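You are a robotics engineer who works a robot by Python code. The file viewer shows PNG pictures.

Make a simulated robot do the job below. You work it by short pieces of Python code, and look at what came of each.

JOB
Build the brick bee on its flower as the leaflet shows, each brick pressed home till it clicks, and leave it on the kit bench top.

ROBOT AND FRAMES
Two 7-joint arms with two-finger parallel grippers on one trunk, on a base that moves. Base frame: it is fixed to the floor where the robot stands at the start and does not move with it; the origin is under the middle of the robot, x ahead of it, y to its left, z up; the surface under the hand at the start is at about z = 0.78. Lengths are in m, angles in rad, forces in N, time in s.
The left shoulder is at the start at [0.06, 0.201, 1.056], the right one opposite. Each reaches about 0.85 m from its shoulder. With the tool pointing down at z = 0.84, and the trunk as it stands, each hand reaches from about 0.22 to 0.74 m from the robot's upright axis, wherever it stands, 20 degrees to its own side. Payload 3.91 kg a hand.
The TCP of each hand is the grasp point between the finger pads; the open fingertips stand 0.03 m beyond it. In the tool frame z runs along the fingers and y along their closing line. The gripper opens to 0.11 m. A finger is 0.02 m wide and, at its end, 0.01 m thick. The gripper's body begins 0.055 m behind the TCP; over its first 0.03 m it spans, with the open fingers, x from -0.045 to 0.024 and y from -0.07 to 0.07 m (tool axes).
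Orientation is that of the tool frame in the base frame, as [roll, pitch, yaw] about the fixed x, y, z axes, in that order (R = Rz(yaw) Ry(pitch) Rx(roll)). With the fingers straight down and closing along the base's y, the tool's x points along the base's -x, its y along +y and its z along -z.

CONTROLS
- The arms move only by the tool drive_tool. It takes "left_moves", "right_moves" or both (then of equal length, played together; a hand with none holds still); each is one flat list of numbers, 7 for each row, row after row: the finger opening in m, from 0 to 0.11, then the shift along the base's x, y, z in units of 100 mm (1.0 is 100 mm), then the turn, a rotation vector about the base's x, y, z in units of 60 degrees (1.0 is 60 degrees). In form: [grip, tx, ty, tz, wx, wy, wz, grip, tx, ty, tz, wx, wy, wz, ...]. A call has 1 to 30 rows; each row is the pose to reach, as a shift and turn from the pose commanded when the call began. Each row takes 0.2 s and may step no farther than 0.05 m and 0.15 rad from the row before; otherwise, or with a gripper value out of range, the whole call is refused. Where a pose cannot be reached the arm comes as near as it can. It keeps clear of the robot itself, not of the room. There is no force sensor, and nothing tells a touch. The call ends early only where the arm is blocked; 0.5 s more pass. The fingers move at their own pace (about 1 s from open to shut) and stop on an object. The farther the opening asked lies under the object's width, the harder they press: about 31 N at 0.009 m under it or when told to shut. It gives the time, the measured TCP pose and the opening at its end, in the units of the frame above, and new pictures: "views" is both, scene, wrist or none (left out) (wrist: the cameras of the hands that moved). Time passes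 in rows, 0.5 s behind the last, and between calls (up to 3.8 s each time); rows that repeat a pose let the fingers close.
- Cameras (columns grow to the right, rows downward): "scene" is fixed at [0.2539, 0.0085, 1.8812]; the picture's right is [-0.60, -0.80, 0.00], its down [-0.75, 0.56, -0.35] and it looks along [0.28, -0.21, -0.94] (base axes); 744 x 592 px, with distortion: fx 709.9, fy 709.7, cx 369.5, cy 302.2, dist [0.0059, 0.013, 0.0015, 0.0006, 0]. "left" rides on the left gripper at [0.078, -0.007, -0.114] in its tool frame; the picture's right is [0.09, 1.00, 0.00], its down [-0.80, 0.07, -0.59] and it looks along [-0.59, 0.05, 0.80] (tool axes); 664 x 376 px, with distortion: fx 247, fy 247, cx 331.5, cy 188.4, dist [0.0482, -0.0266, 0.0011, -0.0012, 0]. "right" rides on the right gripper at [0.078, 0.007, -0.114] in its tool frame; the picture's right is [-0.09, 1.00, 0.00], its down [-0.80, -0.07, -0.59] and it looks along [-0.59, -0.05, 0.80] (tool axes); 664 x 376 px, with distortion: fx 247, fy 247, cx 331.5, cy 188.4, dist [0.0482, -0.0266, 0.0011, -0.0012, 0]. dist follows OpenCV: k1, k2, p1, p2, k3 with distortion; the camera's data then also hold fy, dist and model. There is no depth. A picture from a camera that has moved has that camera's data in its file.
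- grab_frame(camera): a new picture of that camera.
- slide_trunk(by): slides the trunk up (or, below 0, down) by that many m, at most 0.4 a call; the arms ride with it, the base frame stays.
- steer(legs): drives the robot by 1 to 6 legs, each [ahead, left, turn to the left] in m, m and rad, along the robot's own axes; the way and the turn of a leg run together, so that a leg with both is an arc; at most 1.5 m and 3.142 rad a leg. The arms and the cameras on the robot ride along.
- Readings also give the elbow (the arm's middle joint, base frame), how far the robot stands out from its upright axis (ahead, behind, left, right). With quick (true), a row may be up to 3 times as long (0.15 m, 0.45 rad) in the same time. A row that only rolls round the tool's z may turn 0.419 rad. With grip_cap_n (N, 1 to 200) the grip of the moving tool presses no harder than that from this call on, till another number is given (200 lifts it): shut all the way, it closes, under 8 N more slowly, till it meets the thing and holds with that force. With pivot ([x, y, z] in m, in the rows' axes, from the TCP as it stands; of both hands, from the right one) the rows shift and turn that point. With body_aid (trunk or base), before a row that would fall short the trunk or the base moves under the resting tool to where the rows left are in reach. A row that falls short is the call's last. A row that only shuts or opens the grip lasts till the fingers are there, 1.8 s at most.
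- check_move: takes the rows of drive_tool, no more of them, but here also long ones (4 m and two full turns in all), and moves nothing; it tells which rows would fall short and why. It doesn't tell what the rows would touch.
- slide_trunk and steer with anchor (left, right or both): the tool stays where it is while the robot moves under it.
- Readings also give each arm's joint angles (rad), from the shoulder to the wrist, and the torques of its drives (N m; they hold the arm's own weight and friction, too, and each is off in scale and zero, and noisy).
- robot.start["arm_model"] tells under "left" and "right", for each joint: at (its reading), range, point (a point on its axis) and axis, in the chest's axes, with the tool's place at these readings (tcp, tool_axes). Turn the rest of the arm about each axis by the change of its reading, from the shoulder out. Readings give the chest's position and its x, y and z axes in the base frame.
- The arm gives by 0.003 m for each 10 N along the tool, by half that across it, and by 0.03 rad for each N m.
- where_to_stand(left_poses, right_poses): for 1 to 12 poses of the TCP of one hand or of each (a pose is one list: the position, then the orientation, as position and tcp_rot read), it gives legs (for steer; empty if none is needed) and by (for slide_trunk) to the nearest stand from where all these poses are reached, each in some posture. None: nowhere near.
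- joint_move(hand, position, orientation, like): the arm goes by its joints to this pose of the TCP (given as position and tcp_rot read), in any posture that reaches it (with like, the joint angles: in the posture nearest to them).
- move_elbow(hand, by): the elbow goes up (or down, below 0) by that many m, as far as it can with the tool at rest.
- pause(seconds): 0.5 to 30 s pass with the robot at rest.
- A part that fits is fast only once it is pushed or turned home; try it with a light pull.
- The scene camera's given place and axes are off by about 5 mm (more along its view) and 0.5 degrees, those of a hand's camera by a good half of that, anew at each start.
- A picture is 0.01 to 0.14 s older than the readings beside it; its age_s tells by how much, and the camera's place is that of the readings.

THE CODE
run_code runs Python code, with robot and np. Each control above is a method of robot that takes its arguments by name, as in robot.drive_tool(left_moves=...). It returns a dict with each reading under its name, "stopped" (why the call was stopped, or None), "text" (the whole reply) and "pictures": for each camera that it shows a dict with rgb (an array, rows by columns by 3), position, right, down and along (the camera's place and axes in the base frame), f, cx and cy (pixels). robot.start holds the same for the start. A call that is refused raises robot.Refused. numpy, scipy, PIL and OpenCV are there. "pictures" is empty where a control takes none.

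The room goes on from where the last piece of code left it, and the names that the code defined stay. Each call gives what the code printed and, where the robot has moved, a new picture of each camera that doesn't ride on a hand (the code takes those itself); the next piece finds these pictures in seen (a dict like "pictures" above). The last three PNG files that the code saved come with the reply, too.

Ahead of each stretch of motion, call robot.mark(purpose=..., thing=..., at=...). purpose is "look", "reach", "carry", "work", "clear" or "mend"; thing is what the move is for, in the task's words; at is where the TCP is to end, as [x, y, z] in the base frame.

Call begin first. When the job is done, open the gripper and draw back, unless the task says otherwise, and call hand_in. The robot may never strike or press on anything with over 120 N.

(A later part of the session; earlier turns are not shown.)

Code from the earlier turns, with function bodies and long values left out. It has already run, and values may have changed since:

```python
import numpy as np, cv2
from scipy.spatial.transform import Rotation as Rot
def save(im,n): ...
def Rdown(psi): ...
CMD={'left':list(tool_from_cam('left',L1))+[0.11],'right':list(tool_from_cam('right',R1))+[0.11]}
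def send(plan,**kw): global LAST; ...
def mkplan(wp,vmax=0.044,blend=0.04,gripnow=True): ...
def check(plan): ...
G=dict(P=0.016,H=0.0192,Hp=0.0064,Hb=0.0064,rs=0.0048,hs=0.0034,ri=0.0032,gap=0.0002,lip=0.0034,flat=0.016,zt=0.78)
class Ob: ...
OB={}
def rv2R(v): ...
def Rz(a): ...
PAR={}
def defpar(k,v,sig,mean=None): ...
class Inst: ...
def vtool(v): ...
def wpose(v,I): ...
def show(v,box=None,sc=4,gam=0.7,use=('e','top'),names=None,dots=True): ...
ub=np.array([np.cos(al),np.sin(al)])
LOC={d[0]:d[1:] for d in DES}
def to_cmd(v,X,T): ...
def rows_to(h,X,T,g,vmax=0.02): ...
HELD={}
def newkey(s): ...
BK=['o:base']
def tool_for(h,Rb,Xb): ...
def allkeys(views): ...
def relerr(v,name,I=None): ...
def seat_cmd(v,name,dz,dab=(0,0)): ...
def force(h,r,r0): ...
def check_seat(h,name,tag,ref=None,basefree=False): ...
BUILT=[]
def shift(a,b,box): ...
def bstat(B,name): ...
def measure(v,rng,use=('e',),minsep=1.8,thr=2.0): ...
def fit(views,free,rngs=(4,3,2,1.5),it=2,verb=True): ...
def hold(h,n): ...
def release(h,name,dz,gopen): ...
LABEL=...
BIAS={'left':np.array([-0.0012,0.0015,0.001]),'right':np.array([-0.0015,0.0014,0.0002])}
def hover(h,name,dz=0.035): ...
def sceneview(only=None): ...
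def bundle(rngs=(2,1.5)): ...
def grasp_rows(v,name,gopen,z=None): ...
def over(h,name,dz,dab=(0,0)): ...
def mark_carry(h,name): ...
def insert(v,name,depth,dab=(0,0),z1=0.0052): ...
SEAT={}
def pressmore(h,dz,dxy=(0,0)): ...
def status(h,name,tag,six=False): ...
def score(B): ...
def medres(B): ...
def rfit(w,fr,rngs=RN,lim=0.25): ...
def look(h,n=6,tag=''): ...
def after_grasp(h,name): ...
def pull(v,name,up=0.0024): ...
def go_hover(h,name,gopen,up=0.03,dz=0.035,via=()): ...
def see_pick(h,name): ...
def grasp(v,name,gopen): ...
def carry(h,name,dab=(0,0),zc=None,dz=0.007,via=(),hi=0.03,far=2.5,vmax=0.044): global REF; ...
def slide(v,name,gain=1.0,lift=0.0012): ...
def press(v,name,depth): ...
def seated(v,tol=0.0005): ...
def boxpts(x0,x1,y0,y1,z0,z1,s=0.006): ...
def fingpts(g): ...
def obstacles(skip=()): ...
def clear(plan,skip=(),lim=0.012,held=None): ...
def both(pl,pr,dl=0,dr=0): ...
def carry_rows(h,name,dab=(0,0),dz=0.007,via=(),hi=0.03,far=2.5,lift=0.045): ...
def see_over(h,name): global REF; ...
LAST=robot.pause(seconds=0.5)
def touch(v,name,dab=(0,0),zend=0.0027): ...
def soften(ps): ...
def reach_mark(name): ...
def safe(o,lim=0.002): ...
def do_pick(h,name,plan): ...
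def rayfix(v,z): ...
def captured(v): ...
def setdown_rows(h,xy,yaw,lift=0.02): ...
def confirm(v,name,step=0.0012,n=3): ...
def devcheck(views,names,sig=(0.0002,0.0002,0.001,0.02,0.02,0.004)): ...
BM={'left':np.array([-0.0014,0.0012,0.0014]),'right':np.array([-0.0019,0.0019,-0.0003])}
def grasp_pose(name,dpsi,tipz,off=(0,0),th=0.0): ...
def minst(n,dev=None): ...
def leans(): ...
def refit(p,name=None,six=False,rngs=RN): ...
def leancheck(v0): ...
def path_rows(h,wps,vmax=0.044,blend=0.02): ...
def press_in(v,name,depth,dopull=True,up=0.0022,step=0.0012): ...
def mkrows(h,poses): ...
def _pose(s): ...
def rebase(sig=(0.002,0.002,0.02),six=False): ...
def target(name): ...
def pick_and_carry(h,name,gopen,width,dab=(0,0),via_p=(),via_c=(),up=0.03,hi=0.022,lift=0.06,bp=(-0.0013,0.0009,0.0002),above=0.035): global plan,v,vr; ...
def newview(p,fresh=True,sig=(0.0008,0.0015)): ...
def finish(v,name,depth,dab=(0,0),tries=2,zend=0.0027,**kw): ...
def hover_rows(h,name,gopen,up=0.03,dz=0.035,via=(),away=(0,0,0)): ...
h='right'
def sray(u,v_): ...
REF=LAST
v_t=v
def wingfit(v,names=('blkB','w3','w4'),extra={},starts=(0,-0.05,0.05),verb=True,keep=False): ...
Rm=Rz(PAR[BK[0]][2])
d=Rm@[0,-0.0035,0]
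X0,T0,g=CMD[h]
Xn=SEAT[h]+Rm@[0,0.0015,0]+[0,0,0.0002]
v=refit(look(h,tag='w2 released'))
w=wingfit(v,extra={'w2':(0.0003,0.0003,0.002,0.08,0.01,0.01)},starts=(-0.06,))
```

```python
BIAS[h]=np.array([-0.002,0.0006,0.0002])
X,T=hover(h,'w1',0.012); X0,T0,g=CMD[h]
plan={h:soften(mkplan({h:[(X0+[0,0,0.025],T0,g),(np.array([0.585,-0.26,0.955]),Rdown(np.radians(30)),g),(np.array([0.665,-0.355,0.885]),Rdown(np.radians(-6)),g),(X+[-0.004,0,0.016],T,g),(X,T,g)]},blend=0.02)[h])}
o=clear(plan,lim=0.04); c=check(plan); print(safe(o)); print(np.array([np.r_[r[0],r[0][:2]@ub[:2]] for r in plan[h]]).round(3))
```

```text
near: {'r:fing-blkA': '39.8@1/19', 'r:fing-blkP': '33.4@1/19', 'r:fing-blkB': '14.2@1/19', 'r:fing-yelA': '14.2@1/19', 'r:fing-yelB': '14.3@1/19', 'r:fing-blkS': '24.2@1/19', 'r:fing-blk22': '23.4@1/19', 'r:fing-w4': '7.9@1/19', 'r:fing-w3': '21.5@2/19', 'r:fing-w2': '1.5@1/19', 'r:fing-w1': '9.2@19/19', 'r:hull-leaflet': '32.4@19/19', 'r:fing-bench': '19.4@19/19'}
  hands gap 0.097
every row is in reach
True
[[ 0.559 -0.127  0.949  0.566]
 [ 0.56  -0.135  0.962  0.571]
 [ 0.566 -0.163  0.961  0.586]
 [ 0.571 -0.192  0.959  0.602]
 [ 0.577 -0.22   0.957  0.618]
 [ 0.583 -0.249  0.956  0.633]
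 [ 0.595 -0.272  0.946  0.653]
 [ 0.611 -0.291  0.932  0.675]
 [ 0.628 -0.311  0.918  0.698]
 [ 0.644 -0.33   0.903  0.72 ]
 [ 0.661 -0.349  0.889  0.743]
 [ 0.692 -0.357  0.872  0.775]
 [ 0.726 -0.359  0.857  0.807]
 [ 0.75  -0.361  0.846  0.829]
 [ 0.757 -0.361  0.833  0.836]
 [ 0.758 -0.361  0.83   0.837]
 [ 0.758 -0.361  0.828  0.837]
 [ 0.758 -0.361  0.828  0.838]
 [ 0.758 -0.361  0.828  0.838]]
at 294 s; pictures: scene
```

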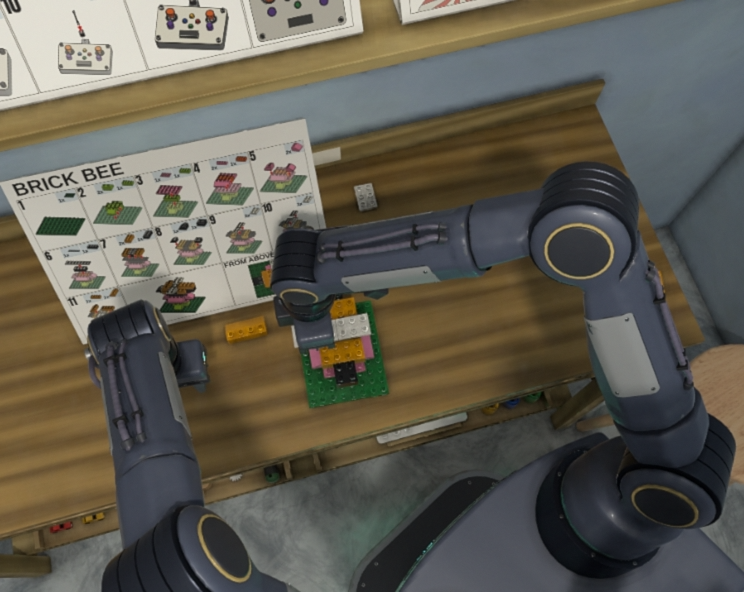

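```python
reach_mark('w1'); send(plan); vr=see_pick(h,'w1'); save(show(vr,(240,90,420,220),7),'a.png')
```

```text
v168 right w1 hover score 164 med 0.15 starts 1 [ 0.4  1.4 -0.4  0.1 -0.  -0. ]
   w1 moved [-0.1 -0.5  0.7] to go [ -0.8  -0.1 -11.8] [ 3.8  2.6 -1.5]
at 298 s; pictures: scene, a.png
```

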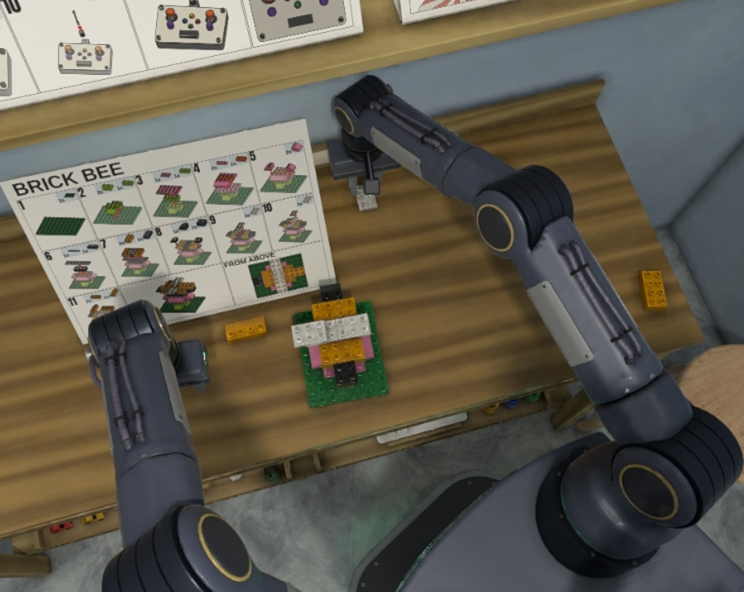

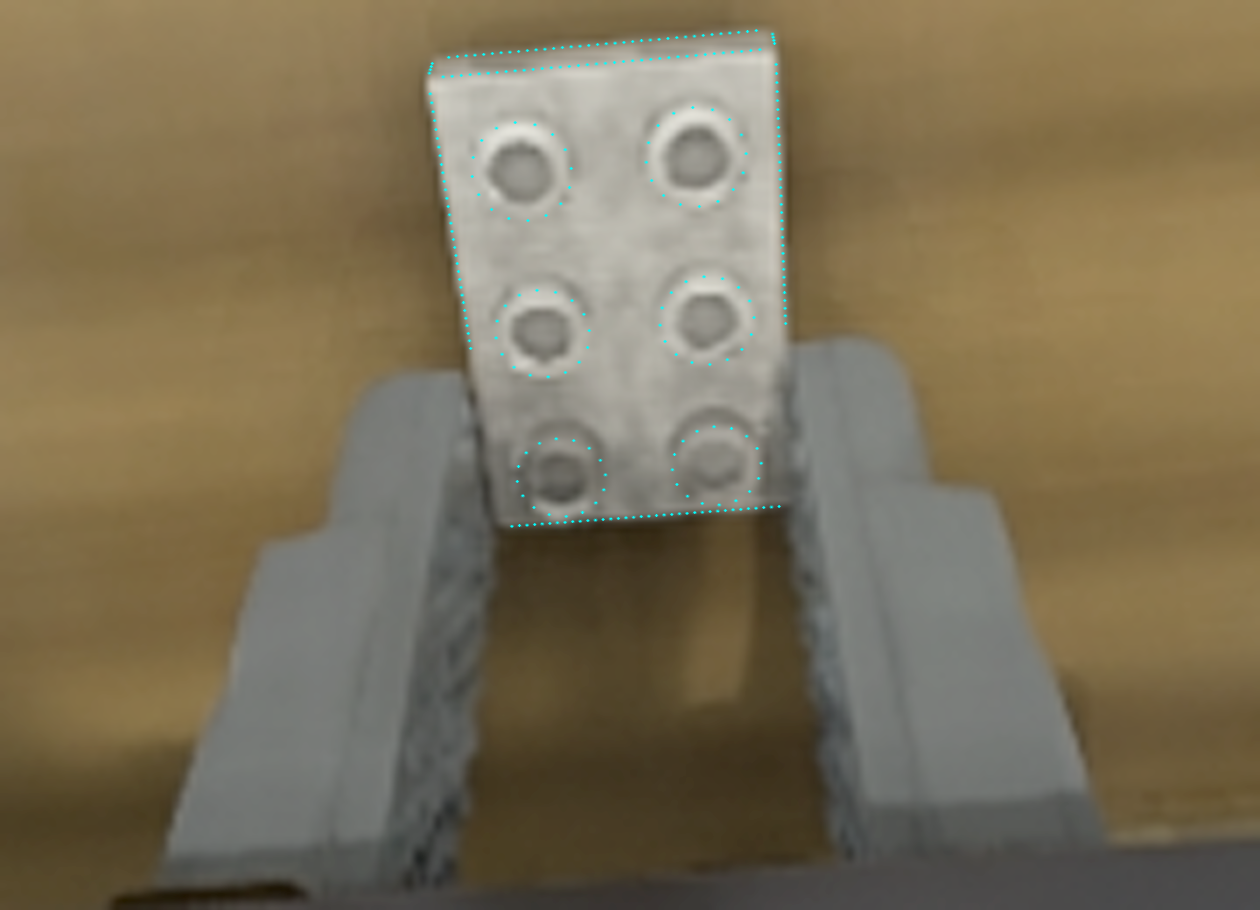

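```python
REF=LAST; vr=grasp(vr,'w1',0.0288); print('F',force('right',LAST,REF)[0]); save(show(vr,(260,100,400,220),8,dots=True),'a.png')
BIAS[h]=np.array([-0.0021,-0.0002,0.0])
X0,T0,g=CMD[h]; X2,T2=over(h,'w1',0.0103,(0,0.0017)); X1,T1=over(h,'w1',0.025,(0,0.0))
fr=lambda f: rv2R(f*Rot.from_matrix(T1@T0.T).as_rotvec())@T0
plan={h:soften(mkplan({h:[(X0+[0,0,0.03],T0,g),(np.array([0.665,-0.35,0.89]),fr(0.25),g),(np.array([0.58,-0.27,X1[2]]),fr(0.7),g),(X1,T1,g),(X2,T2,g)]},blend=0.02)[h])}
o=clear(plan,lim=0.03); c=check(plan); print(safe(o)); print(np.array([r[0] for r in plan[h]]).round(3))
```

```text
v169 right w1 held score 0 med 0.20 starts 1 [-0. -0.  0.  0. -0. -0.]
  g 0.0247 held [8.02, -0.22, 38.3, 0.28, -4.71, -0.22] true-cmd [-1.23  1.2   1.06]
F [ 0.3 -0.   1.8]
  near: {'r:fing-bench': '10.9@1/19', 'r:held-bench': '2.7@1/19', 'r:held-yelA': '12.8@19/19', 'r:fing-w3': '14.7@19/19', 'r:held-w3': '6.3@19/19', 'r:held-blkB': '12.8@19/19', 'r:held-blkS': '27.4@13/19', 'r:held-yelB': '12.8@19/19', 'r:held-w4': '14.8@19/19', 'r:fing-w4': '20.6@19/19', 'r:fing-blkB': '21.1@19/19', 'r:fing-yelA': '21.1@19/19', 'r:fing-yelB': '21.2@19/19', 'r:fing-blkS': '26.0@17/19', 'r:fing-blk22': '25.7@19/19'}
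  hands gap 0.160
every row is in reach
True
[[ 0.757 -0.361  0.827]
 [ 0.751 -0.36   0.848]
 [ 0.721 -0.357  0.863]
 [ 0.69  -0.353  0.878]
 [ 0.663 -0.347  0.893]
 [ 0.646 -0.332  0.906]
 [ 0.63  -0.317  0.92 ]
 [ 0.614 -0.302  0.934]
 [ 0.598 -0.287  0.948]
 [ 0.582 -0.272  0.961]
 [ 0.568 -0.249  0.964]
 [ 0.554 -0.226  0.964]
 [ 0.542 -0.204  0.964]
 [ 0.533 -0.189  0.964]
 [ 0.531 -0.184  0.954]
 [ 0.531 -0.184  0.951]
 [ 0.531 -0.184  0.95 ]
 [ 0.531 -0.184  0.949]
 [ 0.531 -0.184  0.949]]
at 299 s; pictures: scene, a.png
```

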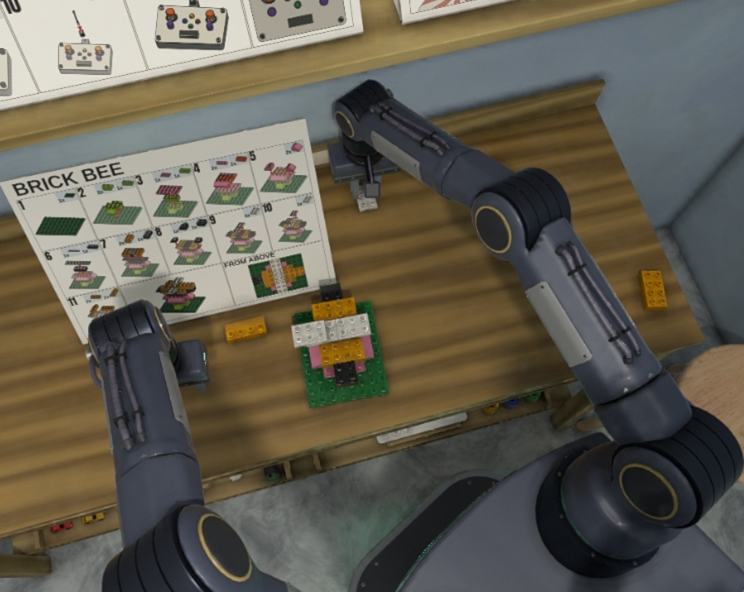

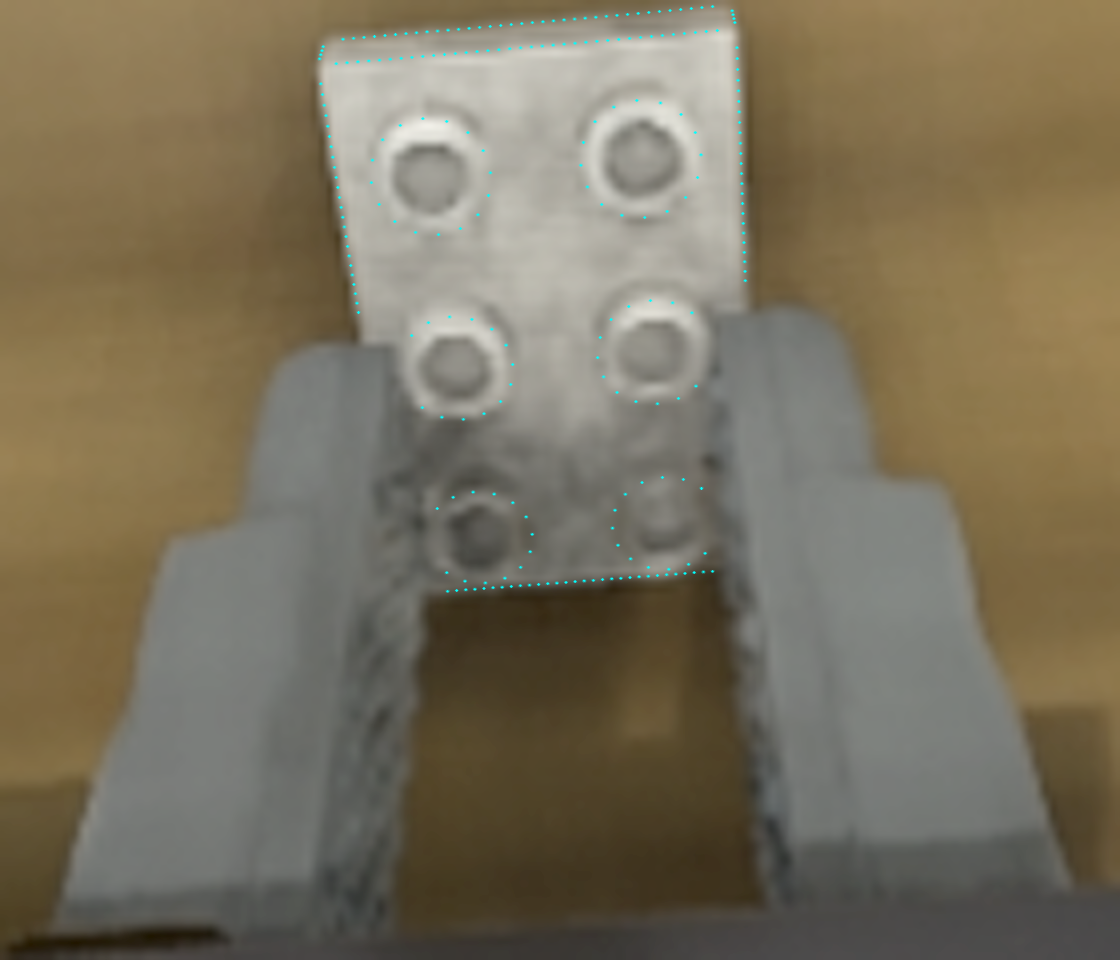

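```python
mark_carry(h,'w1'); send(plan); print(LAST['right_gripper_width']); v=see_over(h,'w1')
EX={'w2':(0.0003,0.0003,0.002,0.08,0.01,0.01)}
w=wingfit(v,extra=EX,starts=(-0.06,-0.03)); w['err']=relerr(w,'w1'); save(show(w,(200,20,460,230),5,gam=0.8),'a.png')
```

```text
0.0247
v170 right w1 over score 675 med 0.26 starts 1 [ 0.3  0.1 -0.   0.2 -0.2 -0. ]
  base moved [-1.2 -0.4  0.4] [] lean [[-3.6, 0.5, -0.0, 0.1, 0.1, 0.4], [-3.1, -0.5, 0.0, 0.0, 0.3, 1.2]] held [8.0, -0.2, 38.3, 0.2, -3.3, 0.3]
w1 rel. to seat (a,b,z) mm [-1.08  2.69 10.16] mrad [-0.2  5.9 -3.7]
  true-cmd [-3.25  0.31 -0.16]
  start -0.06 score 750 med 0.229 [-4.356e+01  1.100e-01  1.110e+00  2.000e-02  6.000e-02 -3.200e-01] +- [26.9   0.91]
  start -0.03 score 750 med 0.229 [-4.35e+01  1.10e-01  1.11e+00  2.00e-02  6.00e-02 -3.20e-01] +- [26.91  0.91]
   w2 [ 0.06 -0.02 -0.02 10.85 -0.09  1.25]
   w1 rel. to tilted seat [-1.02  1.05  7.59] [50.4  6.4 -2.9]
w1 rel. to seat (a,b,z) mm [-1.02  2.67 10.35] mrad [-0.2  5.9 -3.4]
at 303 s; pictures: scene, a.png
```

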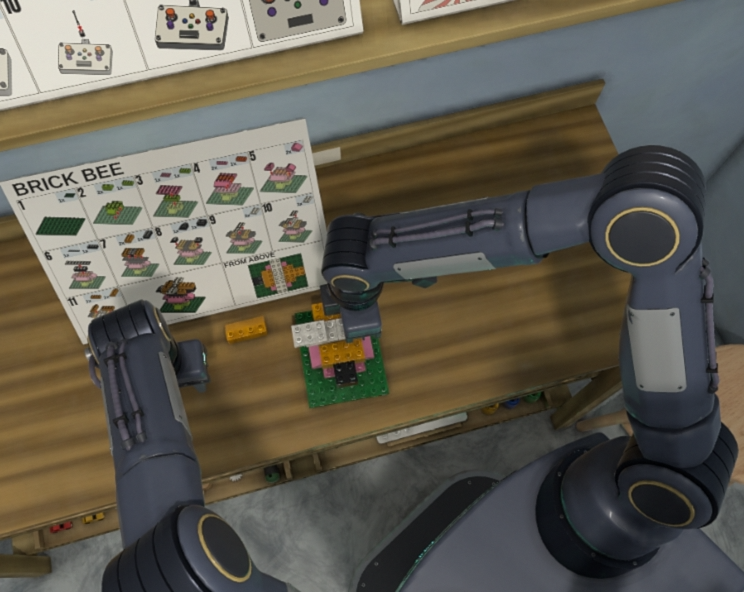

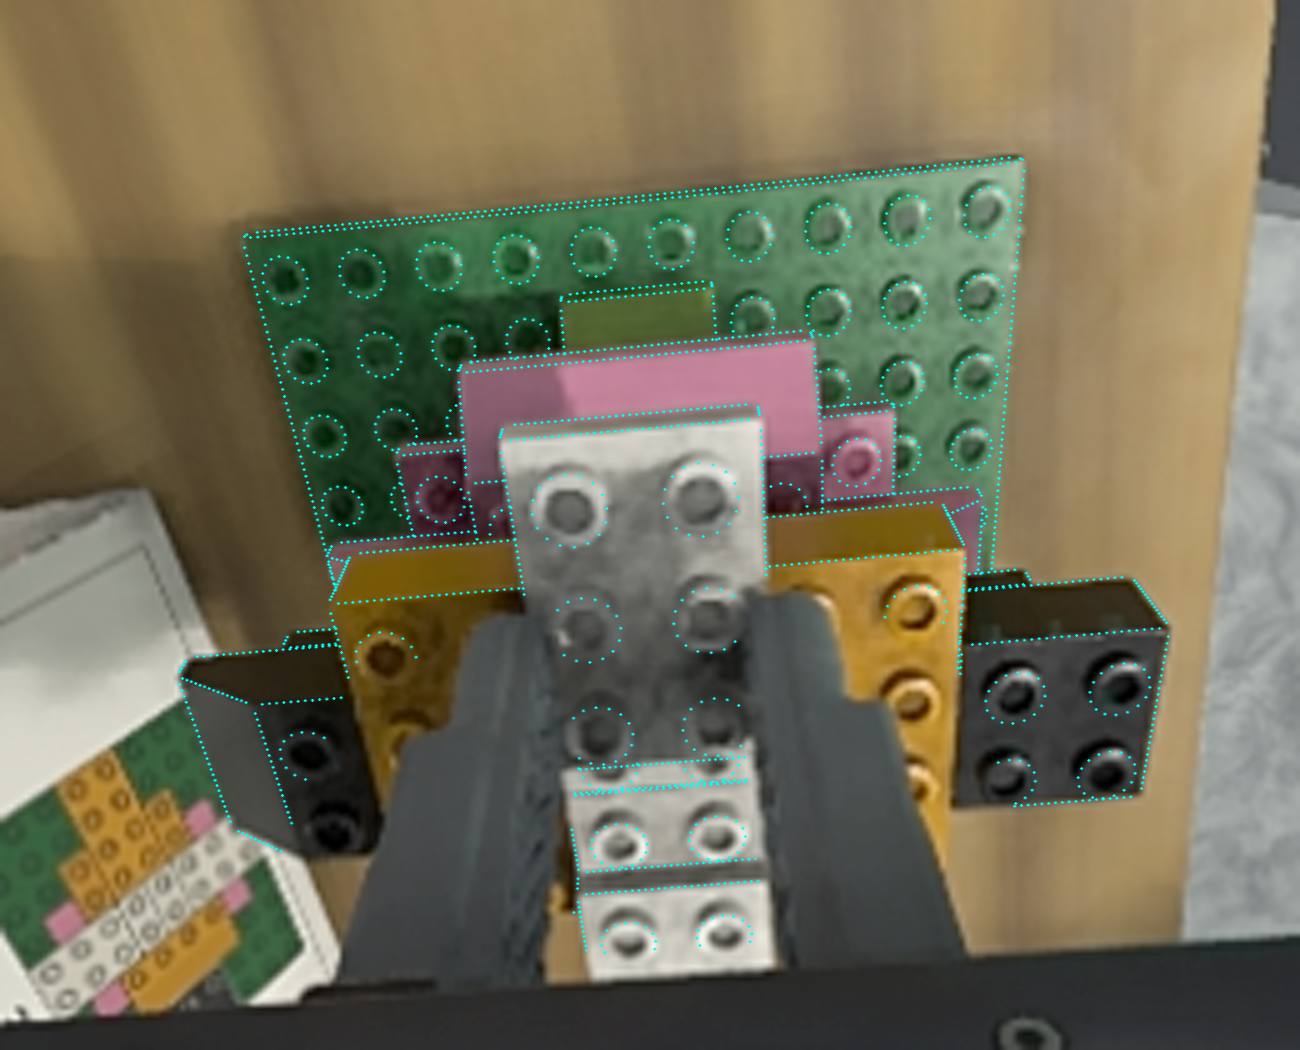

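```python
Xs,Tc=seat_cmd(w,'w1',0.0,(0,0)); SEAT[h]=Xs.copy(); Rm=Rz(PAR[BK[0]][2]); g=CMD[h][2]
robot.mark(purpose='work',thing='press home '+LABEL['w1'],at=tool_for(h,*target('w1'))[0].round(3).tolist())
send({h:[(Xs+Rm@[0,b,0]+[0,0,z],Tc,g) for b,z in[(0.0018,0.0094),(0.0018,0.0088),(0.0018,0.0081),(0.0018,0.0074),(0.0018,0.0067),(0.0018,0.0060)]]})
v=status(h,'w1','touch'); w=wingfit(v,extra=EX,starts=(-0.06,-0.03)); w['err']=relerr(w,'w1'); save(show(w,(240,100,420,230),7,gam=0.8),'a.png')
```

```text
v171 right w1 touch score 644 med 0.26 starts 1 [-0.3 -0.2 -0.6  0.2  0.1 -0. ]
  base moved [1.2 0.7 2.2] [] lean [[-4.4, -0.5, 0.0, 0.0, 0.2, 0.1], [-3.4, -0.6, 0.1, 0.0, 0.3, 1.6]] held [8.0, -0.2, 38.2, 0.2, -4.6, 0.1]
w1 rel. to seat (a,b,z) mm [0.07 1.81 7.  ] mrad [-4.  -3.1 -5.1]
over-command mm [0.1 1.5 1. ] F [-1.  -0.1  2.2]
  start -0.06 score 712 med 0.235 [-4.829e+01  1.900e-01  1.010e+00  4.000e-02  5.000e-02 -2.500e-01] +- [26.46  0.9 ]
  start -0.03 score 712 med 0.235 [-4.83e+01  1.90e-01  1.01e+00  4.00e-02  5.00e-02 -2.50e-01] +- [26.46  0.9 ]
   w2 [ 0.05 -0.01 -0.04  8.99 -0.48  1.64]
   w1 rel. to tilted seat [0.13 0.21 4.27] [52.2 -1.1 -4.4]
w1 rel. to seat (a,b,z) mm [0.14 1.8  7.16] mrad [-4.  -3.  -4.6]
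at 304 s; pictures: scene, a.png
```

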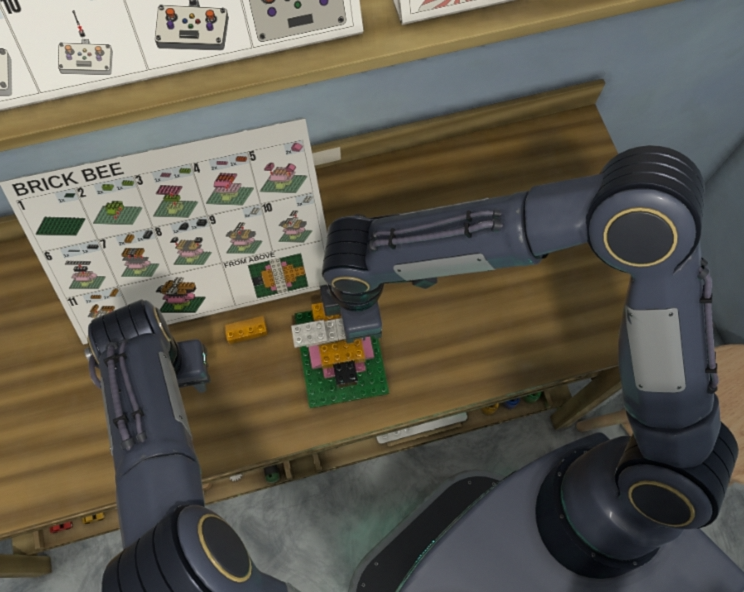

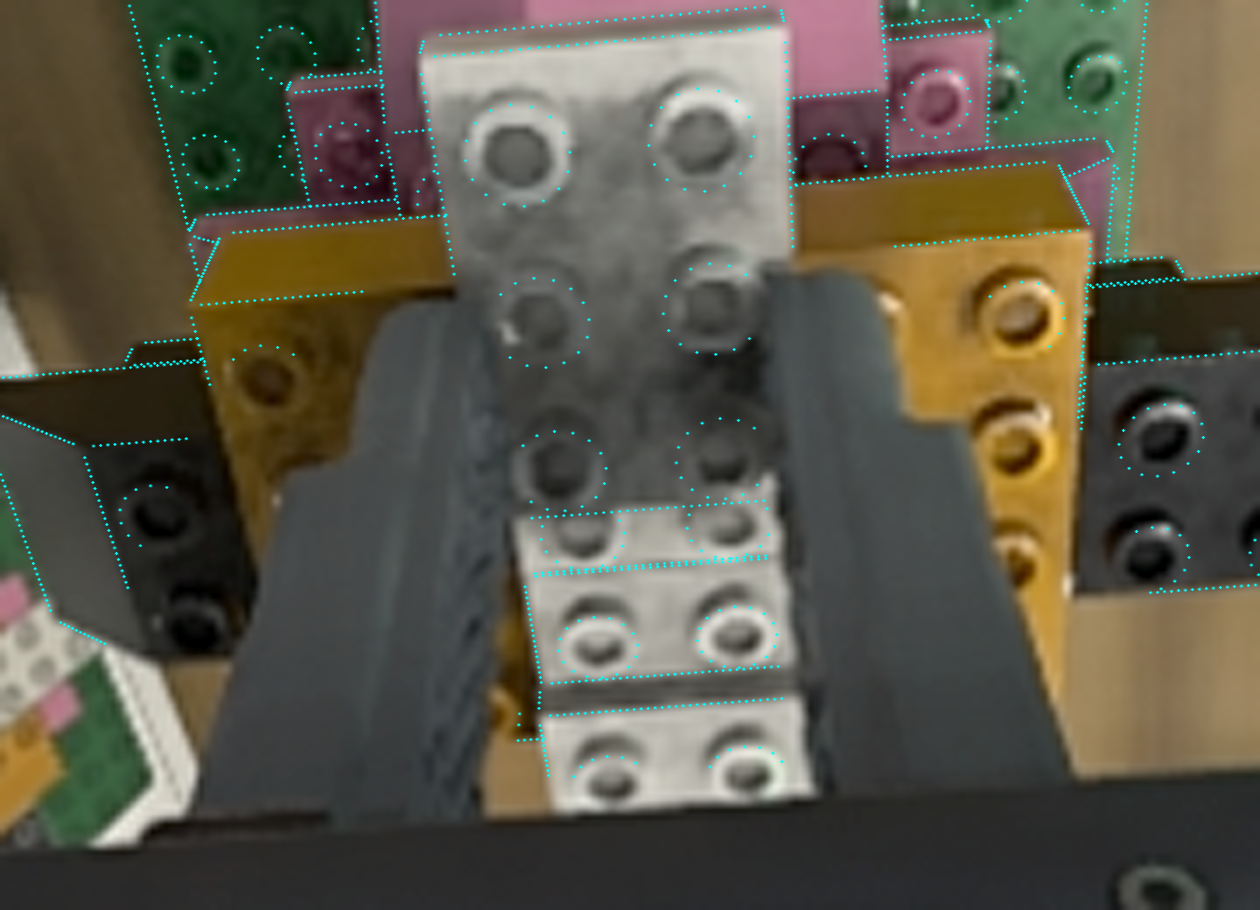

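```python
v_t=v
send({h:[(Xs+Rm@[0,b,0]+[0,0,z],Tc,g) for b,z in[(0.0016,0.0045),(0.0008,0.0028),(0.0001,0.0012),(-0.0002,0.0)]]})
v=status(h,'w1','rock'); w=wingfit(v,extra=EX,starts=(-0.04,0.0)); w['err']=relerr(w,'w1'); save(show(w,(240,100,420,230),7,gam=0.8),'a.png')
```

```text
v172 right w1 rock score 709 med 0.23 starts 1 [ 0.1  0.3 -0.5  0.2 -0.1 -0. ]
  base moved [-0.3 -1.1  2.3] [] lean [[-3.0, 0.5, -0.0, 0.1, 0.2, 0.1], [-1.9, -0.5, 0.0, 0.0, 0.2, 1.2]] held [8.0, -0.2, 38.2, 0.2, -3.6, 0.1]
w1 rel. to seat (a,b,z) mm [-0.18 -0.35  2.5 ] mrad [-2.7 -3.6 -5.6]
over-command mm [-0.5  0.   2.3] F [-1.8 -1.4  8.6]
  start -0.04 score 728 med 0.216 [28.35  0.55  0.44  0.04 -0.03 -0.38] +- [25.56  0.9 ]
  start 0.0 score 728 med 0.215 [28.68  0.53  0.44  0.04 -0.03 -0.35] +- [25.6   0.91]
   w2 [ 0.06 -0.01 -0.04  6.01  0.09  1.49]
   w1 rel. to tilted seat [-0.16  0.4   3.07] [-25.   -3.4  -5.2]
w1 rel. to seat (a,b,z) mm [-0.12 -0.41  2.38] mrad [-2.6 -3.6 -5.6]
at 306 s; pictures: scene, a.png
```

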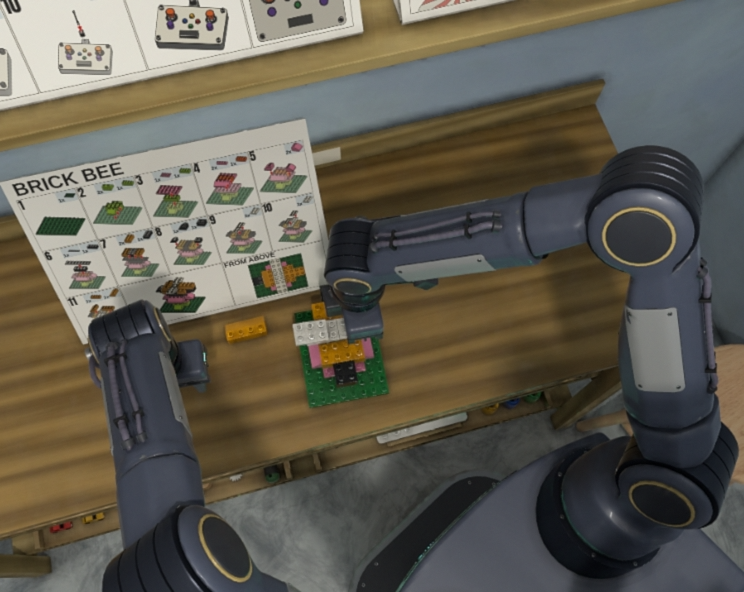

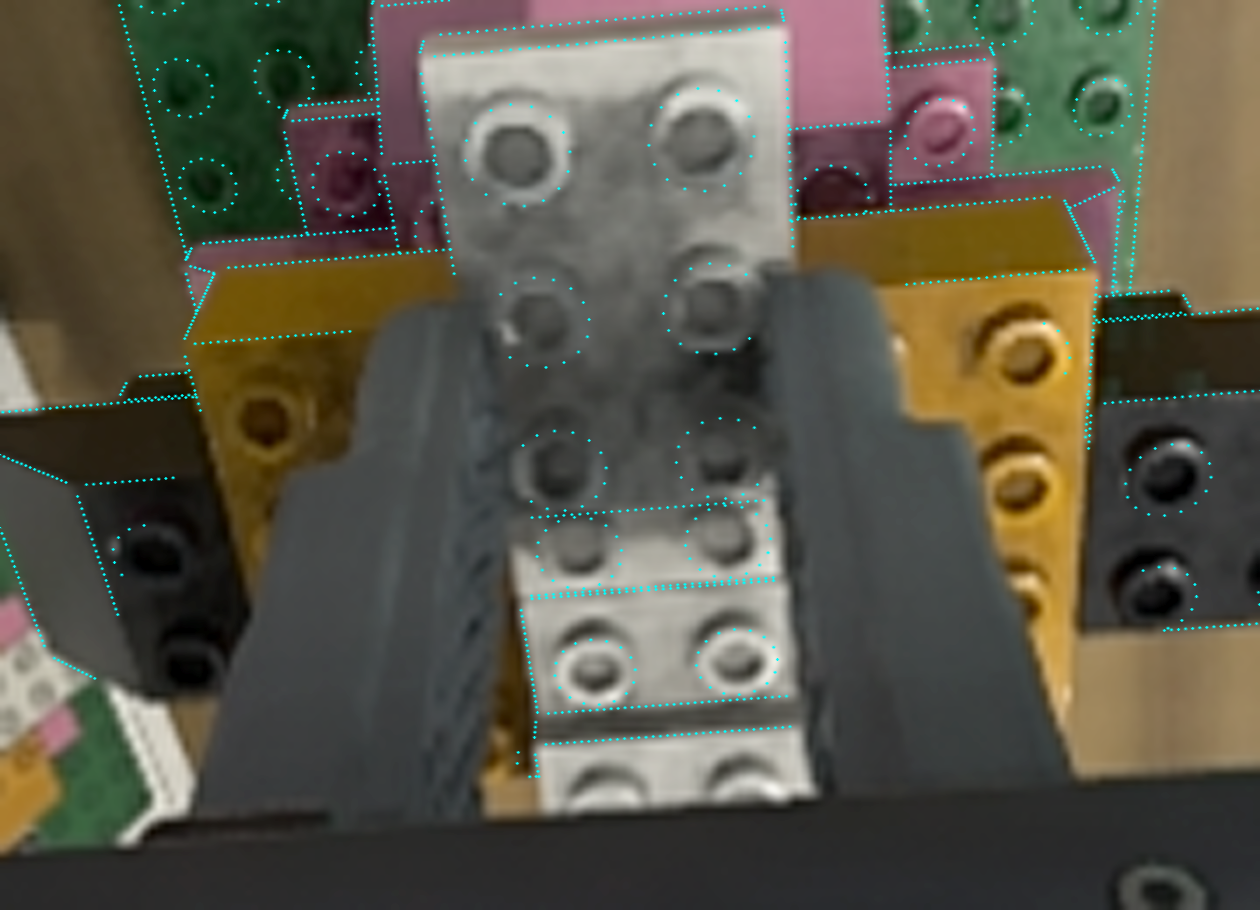

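```python
send({h:[(Xs+Rm@[0,b,0]+[0,0,z],Tc,g) for b,z in[(0.0008,-0.0015),(0.0015,-0.0035),(0.002,-0.0055),(0.0022,-0.007)]]})
v=status(h,'w1','pressed'); print('F model',(Rm.T@force(h,LAST,REF)[0]).round(1)); w=wingfit(v,extra=EX,starts=(0.04,0.0)); w['err']=relerr(w,'w1'); save(show(w,(240,100,420,230),7,gam=0.8),'a.png')
```

```text
v173 right w1 pressed score 488 med 0.28 starts 1 [-0.4 -0.1 -1.6 -0.4  0.5  0. ]
  base moved [1.7 0.6 0.5] [] lean [[9.4, 0.1, 0.0, -0.0, 0.3, -1.8], [6.6, 0.4, -0.1, -0.0, -0.6, -1.0]] held [8.0, -0.2, 38.2, 0.0, -4.0, 0.3]
w1 rel. to seat (a,b,z) mm [0.04 1.92 0.69] mrad [ 4.  -5.8  2.2]
over-command mm [-0.1 -1.7  6.6] F [-4.7 -4.5 18.8]
F model [-2.3 -6.1 18.8]
  start 0.04 score 742 med 0.212 [21.36  0.08  0.24  0.03 -0.04 -0.29] +- [22.85  0.85]
  start 0.0 score 742 med 0.212 [21.28  0.08  0.24  0.03 -0.03 -0.29] +- [22.83  0.85]
   w2 [ 0.04 -0.01 -0.08  0.67 -0.54  1.91]
   w1 rel. to tilted seat [-0.04  0.2   0.35] [-10.8  -3.7  -2.5]
w1 rel. to seat (a,b,z) mm [-0.02 -0.38 -0.26] mrad [ 4.8 -5.8 -2.8]
at 307 s; pictures: scene, a.png
```

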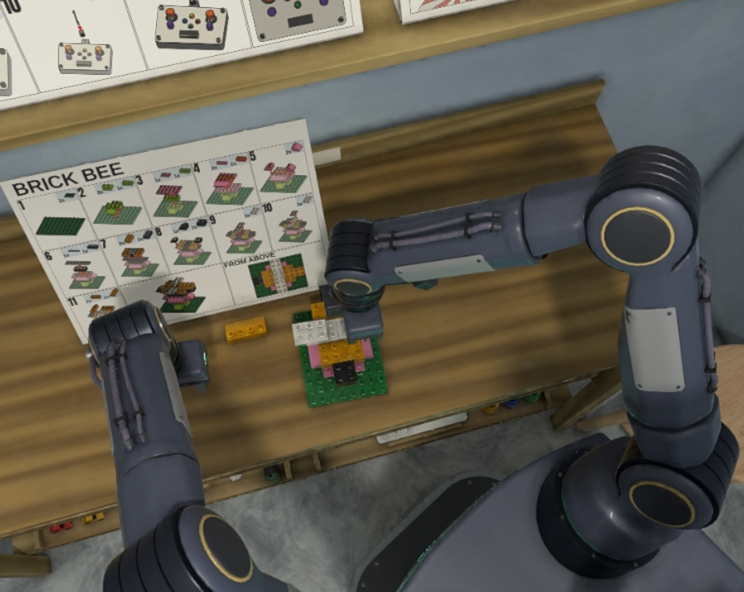

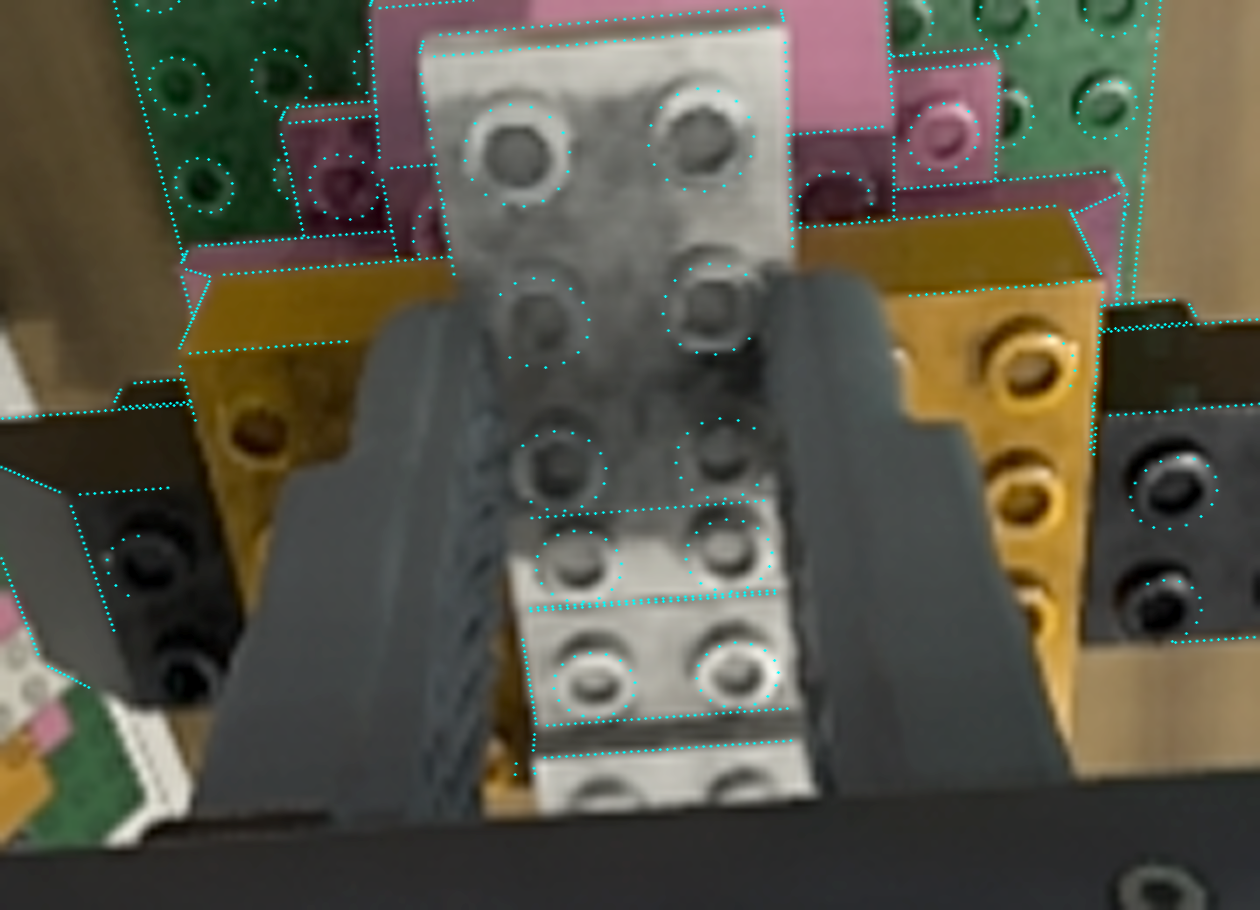

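```python
X0,T0,g=CMD[h]; Xn=SEAT[h]+Rm@[0,-0.0002,0]+[0,0,0.0002]
robot.mark(purpose='clear',thing='let go of '+LABEL['w1'],at=(Xn+[0,0,0.015]).round(3).tolist())
send({h:[(X0+(Xn-X0)*f,T0,g) for f in(0.5,1.0)]+[(Xn,T0,0.0288)]})
Hw1=HELD.pop(h); BUILT.append('w1'); rebase()
print(PAR[BK[0]],leans())
q=PAR[BK[0]]; Tp=Rdown(q[2]); Xp=np.array([q[0],q[1],G['zt']+0.132+0.0317]); B_=BM[h]
X0,T0,g=CMD[h]
plan={h:soften(mkplan({h:[(X0+[0,0,0.016],T0,g),(Xp-B_+[0,0,0.013],Tp,0.064),(Xp-B_+[0,0,0.0065],Tp,0.064)]},blend=0.006)[h])}
o=clear(plan,lim=0.015); c=check(plan); print(np.array([np.r_[r[0],r[2],np.arctan2(-r[1][1,0],-r[1][0,0])] for r in plan[h]]).round(3))
```

```text
[ 0.54341573 -0.15804403 -0.44252845] [[-3.2, -1.0, 0.0, -0.0, 0.2, 0.3], [-2.6, -1.2, 0.0, 0.0, 0.2, 1.3]]
  near: {'r:fing-blkB': '14.5@1/19', 'r:fing-yelA': '14.6@1/19', 'r:fing-yelB': '14.5@1/19', 'r:fing-w3': '8.1@1/19', 'r:fing-w1': '1.7@1/19', 'r:fing-w2': '8.7@19/19'}
  hands gap 0.125
every row is in reach
[[ 0.531 -0.187  0.949  0.029  1.125]
 [ 0.531 -0.186  0.955  0.064  1.063]
 [ 0.532 -0.183  0.955  0.064  0.938]
 [ 0.534 -0.181  0.955  0.064  0.811]
 [ 0.535 -0.179  0.955  0.064  0.684]
 [ 0.536 -0.177  0.955  0.064  0.557]
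 [ 0.537 -0.175  0.955  0.064  0.43 ]
 [ 0.538 -0.173  0.955  0.064  0.304]
 [ 0.539 -0.17   0.955  0.064  0.177]
 [ 0.541 -0.168  0.955  0.064  0.05 ]
 [ 0.542 -0.166  0.955  0.064 -0.077]
 [ 0.543 -0.164  0.955  0.064 -0.204]
 [ 0.544 -0.162  0.955  0.064 -0.317]
 [ 0.545 -0.161  0.955  0.064 -0.398]
 [ 0.545 -0.16   0.954  0.064 -0.442]
 [ 0.545 -0.16   0.951  0.064 -0.443]
 [ 0.545 -0.16   0.95   0.064 -0.443]
 [ 0.545 -0.16   0.949  0.064 -0.443]
 [ 0.545 -0.16   0.949  0.064 -0.443]]
at 308 s; pictures: scene
```

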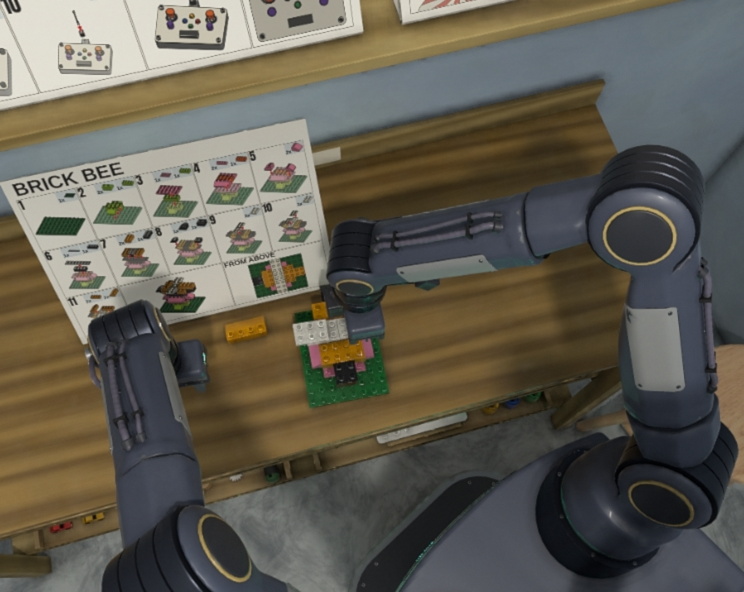

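```python
robot.mark(purpose='reach',thing='both upper white wing plates, to press them home together',at=Xp.round(3).tolist())
send(plan); REF=LAST; v=refit(look(h,tag='wings over'))
EX2={'w2':(0.0003,0.0003,0.002,0.08,0.01,0.01),'w1':(0.0003,0.0003,0.002,0.08,0.01,0.01)}
w=wingfit(v,extra=EX2,starts=(0.02,)); Xt,Tt=vtool(w); q=PAR[BK[0]]; Rm=Rz(q[2])
print('tool in model',(Rm.T@(Xt-[q[0],q[1],G['zt']+0.132+0.0317])*1e3).round(2),(Rm.T@Rot.from_matrix(Tt@Rdown(q[2]).T).as_rotvec()*1e3).round(1),LAST['right_gripper_width'])
save(show(w,(190,60,470,230),4.5,gam=0.8),'a.png'); save(show(w,(210,110,450,220),6,gam=0.9,dots=False),'b.png')
```

```text
v174 right wings over score 999 med 0.30 starts 8 [-0.2  1.1  0.5  0.5 -0.2  0.3]
  base moved [-1.1  0.   0.3] [] lean [[-2.4, 1.5, -0.0, 0.1, 0.4, -0.5], [2.9, 0.2, -0.0, 0.2, 0.3, -2.8]] held 
  start 0.02 score 1191 med 0.220 [23.61 -1.72  0.66 -0.04  0.06 -0.28] +- [10.18  0.42]
   w2 [-4.000e-02  1.600e-01  1.280e+00  4.495e+01 -8.900e-01 -3.810e+00]
   w1 [ -0.04  -0.09   0.52 -18.7   -1.34   1.23]
tool in model [0.78 0.16 6.92] [-1.1  2.4  4.4] 0.0637
at 312 s; pictures: scene, a.png, b.png
```

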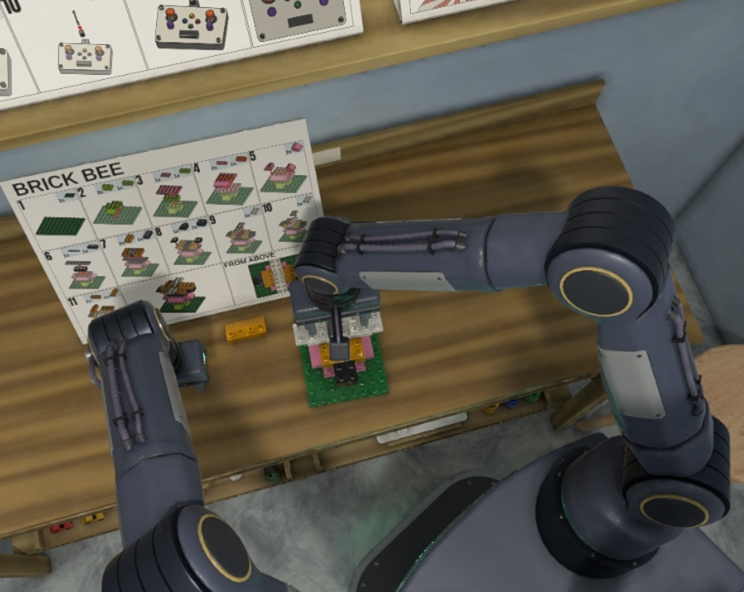

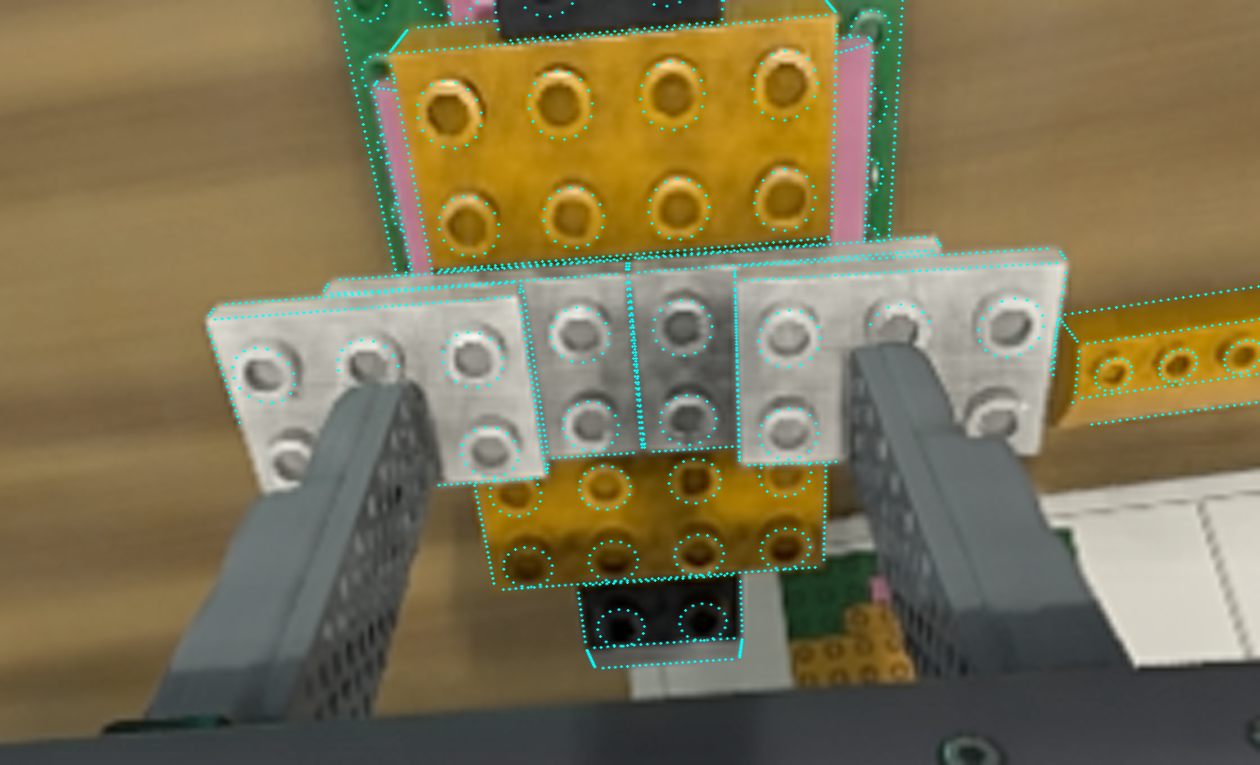

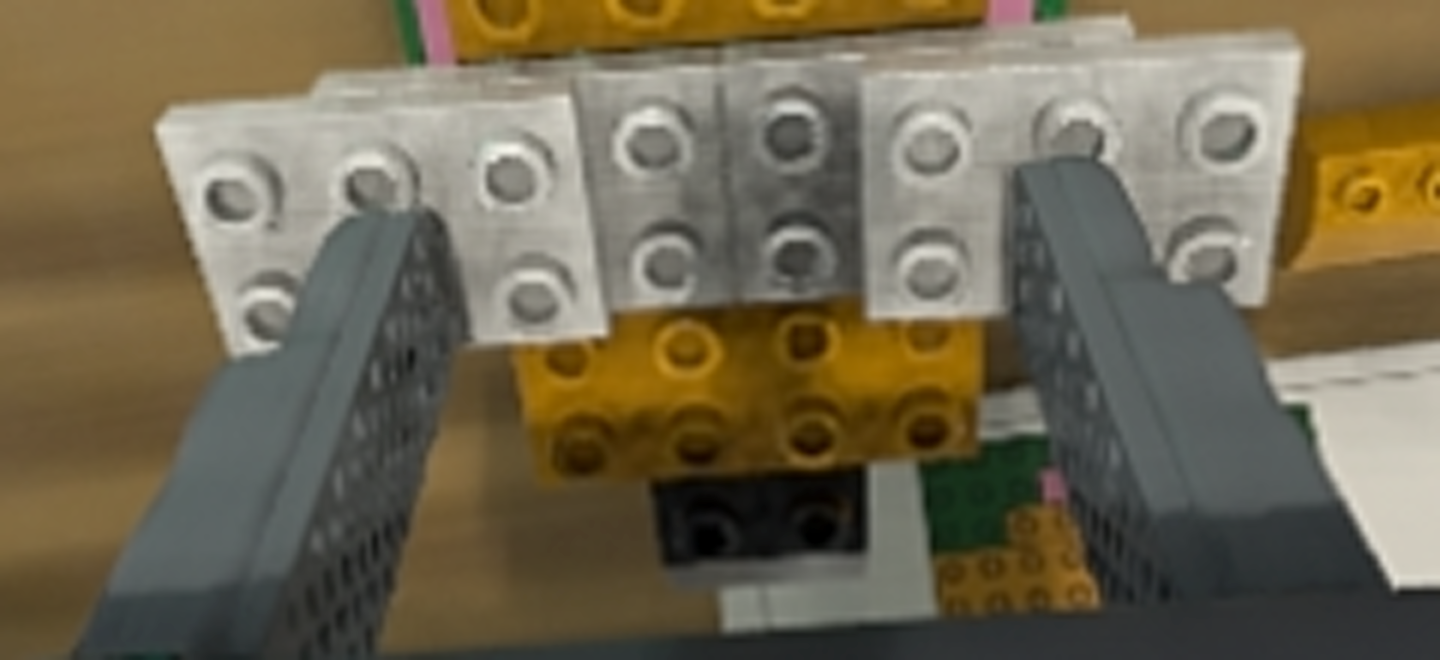

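```python
robot.mark(purpose='work',thing='press both upper white wing plates and the black brick under them home',at=Xp.round(3).tolist())
Xs,Tc=to_cmd(w,np.array([q[0],q[1],G['zt']+0.132+0.0317]),Rdown(q[2])); SEAT[h]=Xs.copy(); cp=np.array([-0.0008,-0.0006,0])
send({h:[(Xs+cp*f+[0,0,z],Tc,0.064) for f,z in[(0,0.0045),(0,0.002),(0.1,-0.0005),(0.3,-0.0035),(0.5,-0.0065),(0.7,-0.0095),(0.85,-0.0125),(1,-0.015)]]})
def wingstat(tag):
    global v,w
    v=refit(look(h,tag=tag)); w=wingfit(v,extra=EX2,starts=(0.0,)); Xt,Tt=vtool(w); q=PAR[BK[0]]; Rm=Rz(q[2])
    print('tool in model',(Rm.T@(Xt-[q[0],q[1],G['zt']+0.132+0.0317])*1e3).round(2),(Rm.T@Rot.from_matrix(Tt@Rdown(q[2]).T).as_rotvec()*1e3).round(1),LAST['right_gripper_width'],'F',(Rm.T@force(h,LAST,REF)[0]).round(1))
    save(show(v,(190,60,470,230),4.5,gam=0.8),'a.png'); save(show(w,(210,110,450,220),6,gam=0.9,dots=False),'b.png')
wingstat('wings pressed')
```

```text
v175 right wings pressed score 1147 med 0.24 starts 1 [-0.5  0.1 -1.1  0.3 -0.2  0.1]
  base moved [-0.2 -0.5 -0.3] [] lean [[-5.7, 0.3, -0.0, 0.2, 0.3, 0.2], [-3.3, -2.7, -0.0, 0.3, 0.1, -0.4]] held 
  start 0.0 score 1148 med 0.229 [-3.39 -2.46  0.07 -0.05 -0.07  0.75] +- [9.71 0.4 ]
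   w2 [-0.08  0.07  0.17 -2.75 -2.22  0.15]
   w1 [-0.02 -0.04 -0.06 -0.76 -1.47 -0.15]
tool in model [-0.24  1.49  0.26] [-6.7 -9.1 -4.1] 0.0642 F [-0.8 -3.9 36. ]
at 314 s; pictures: scene, a.png, b.png
```

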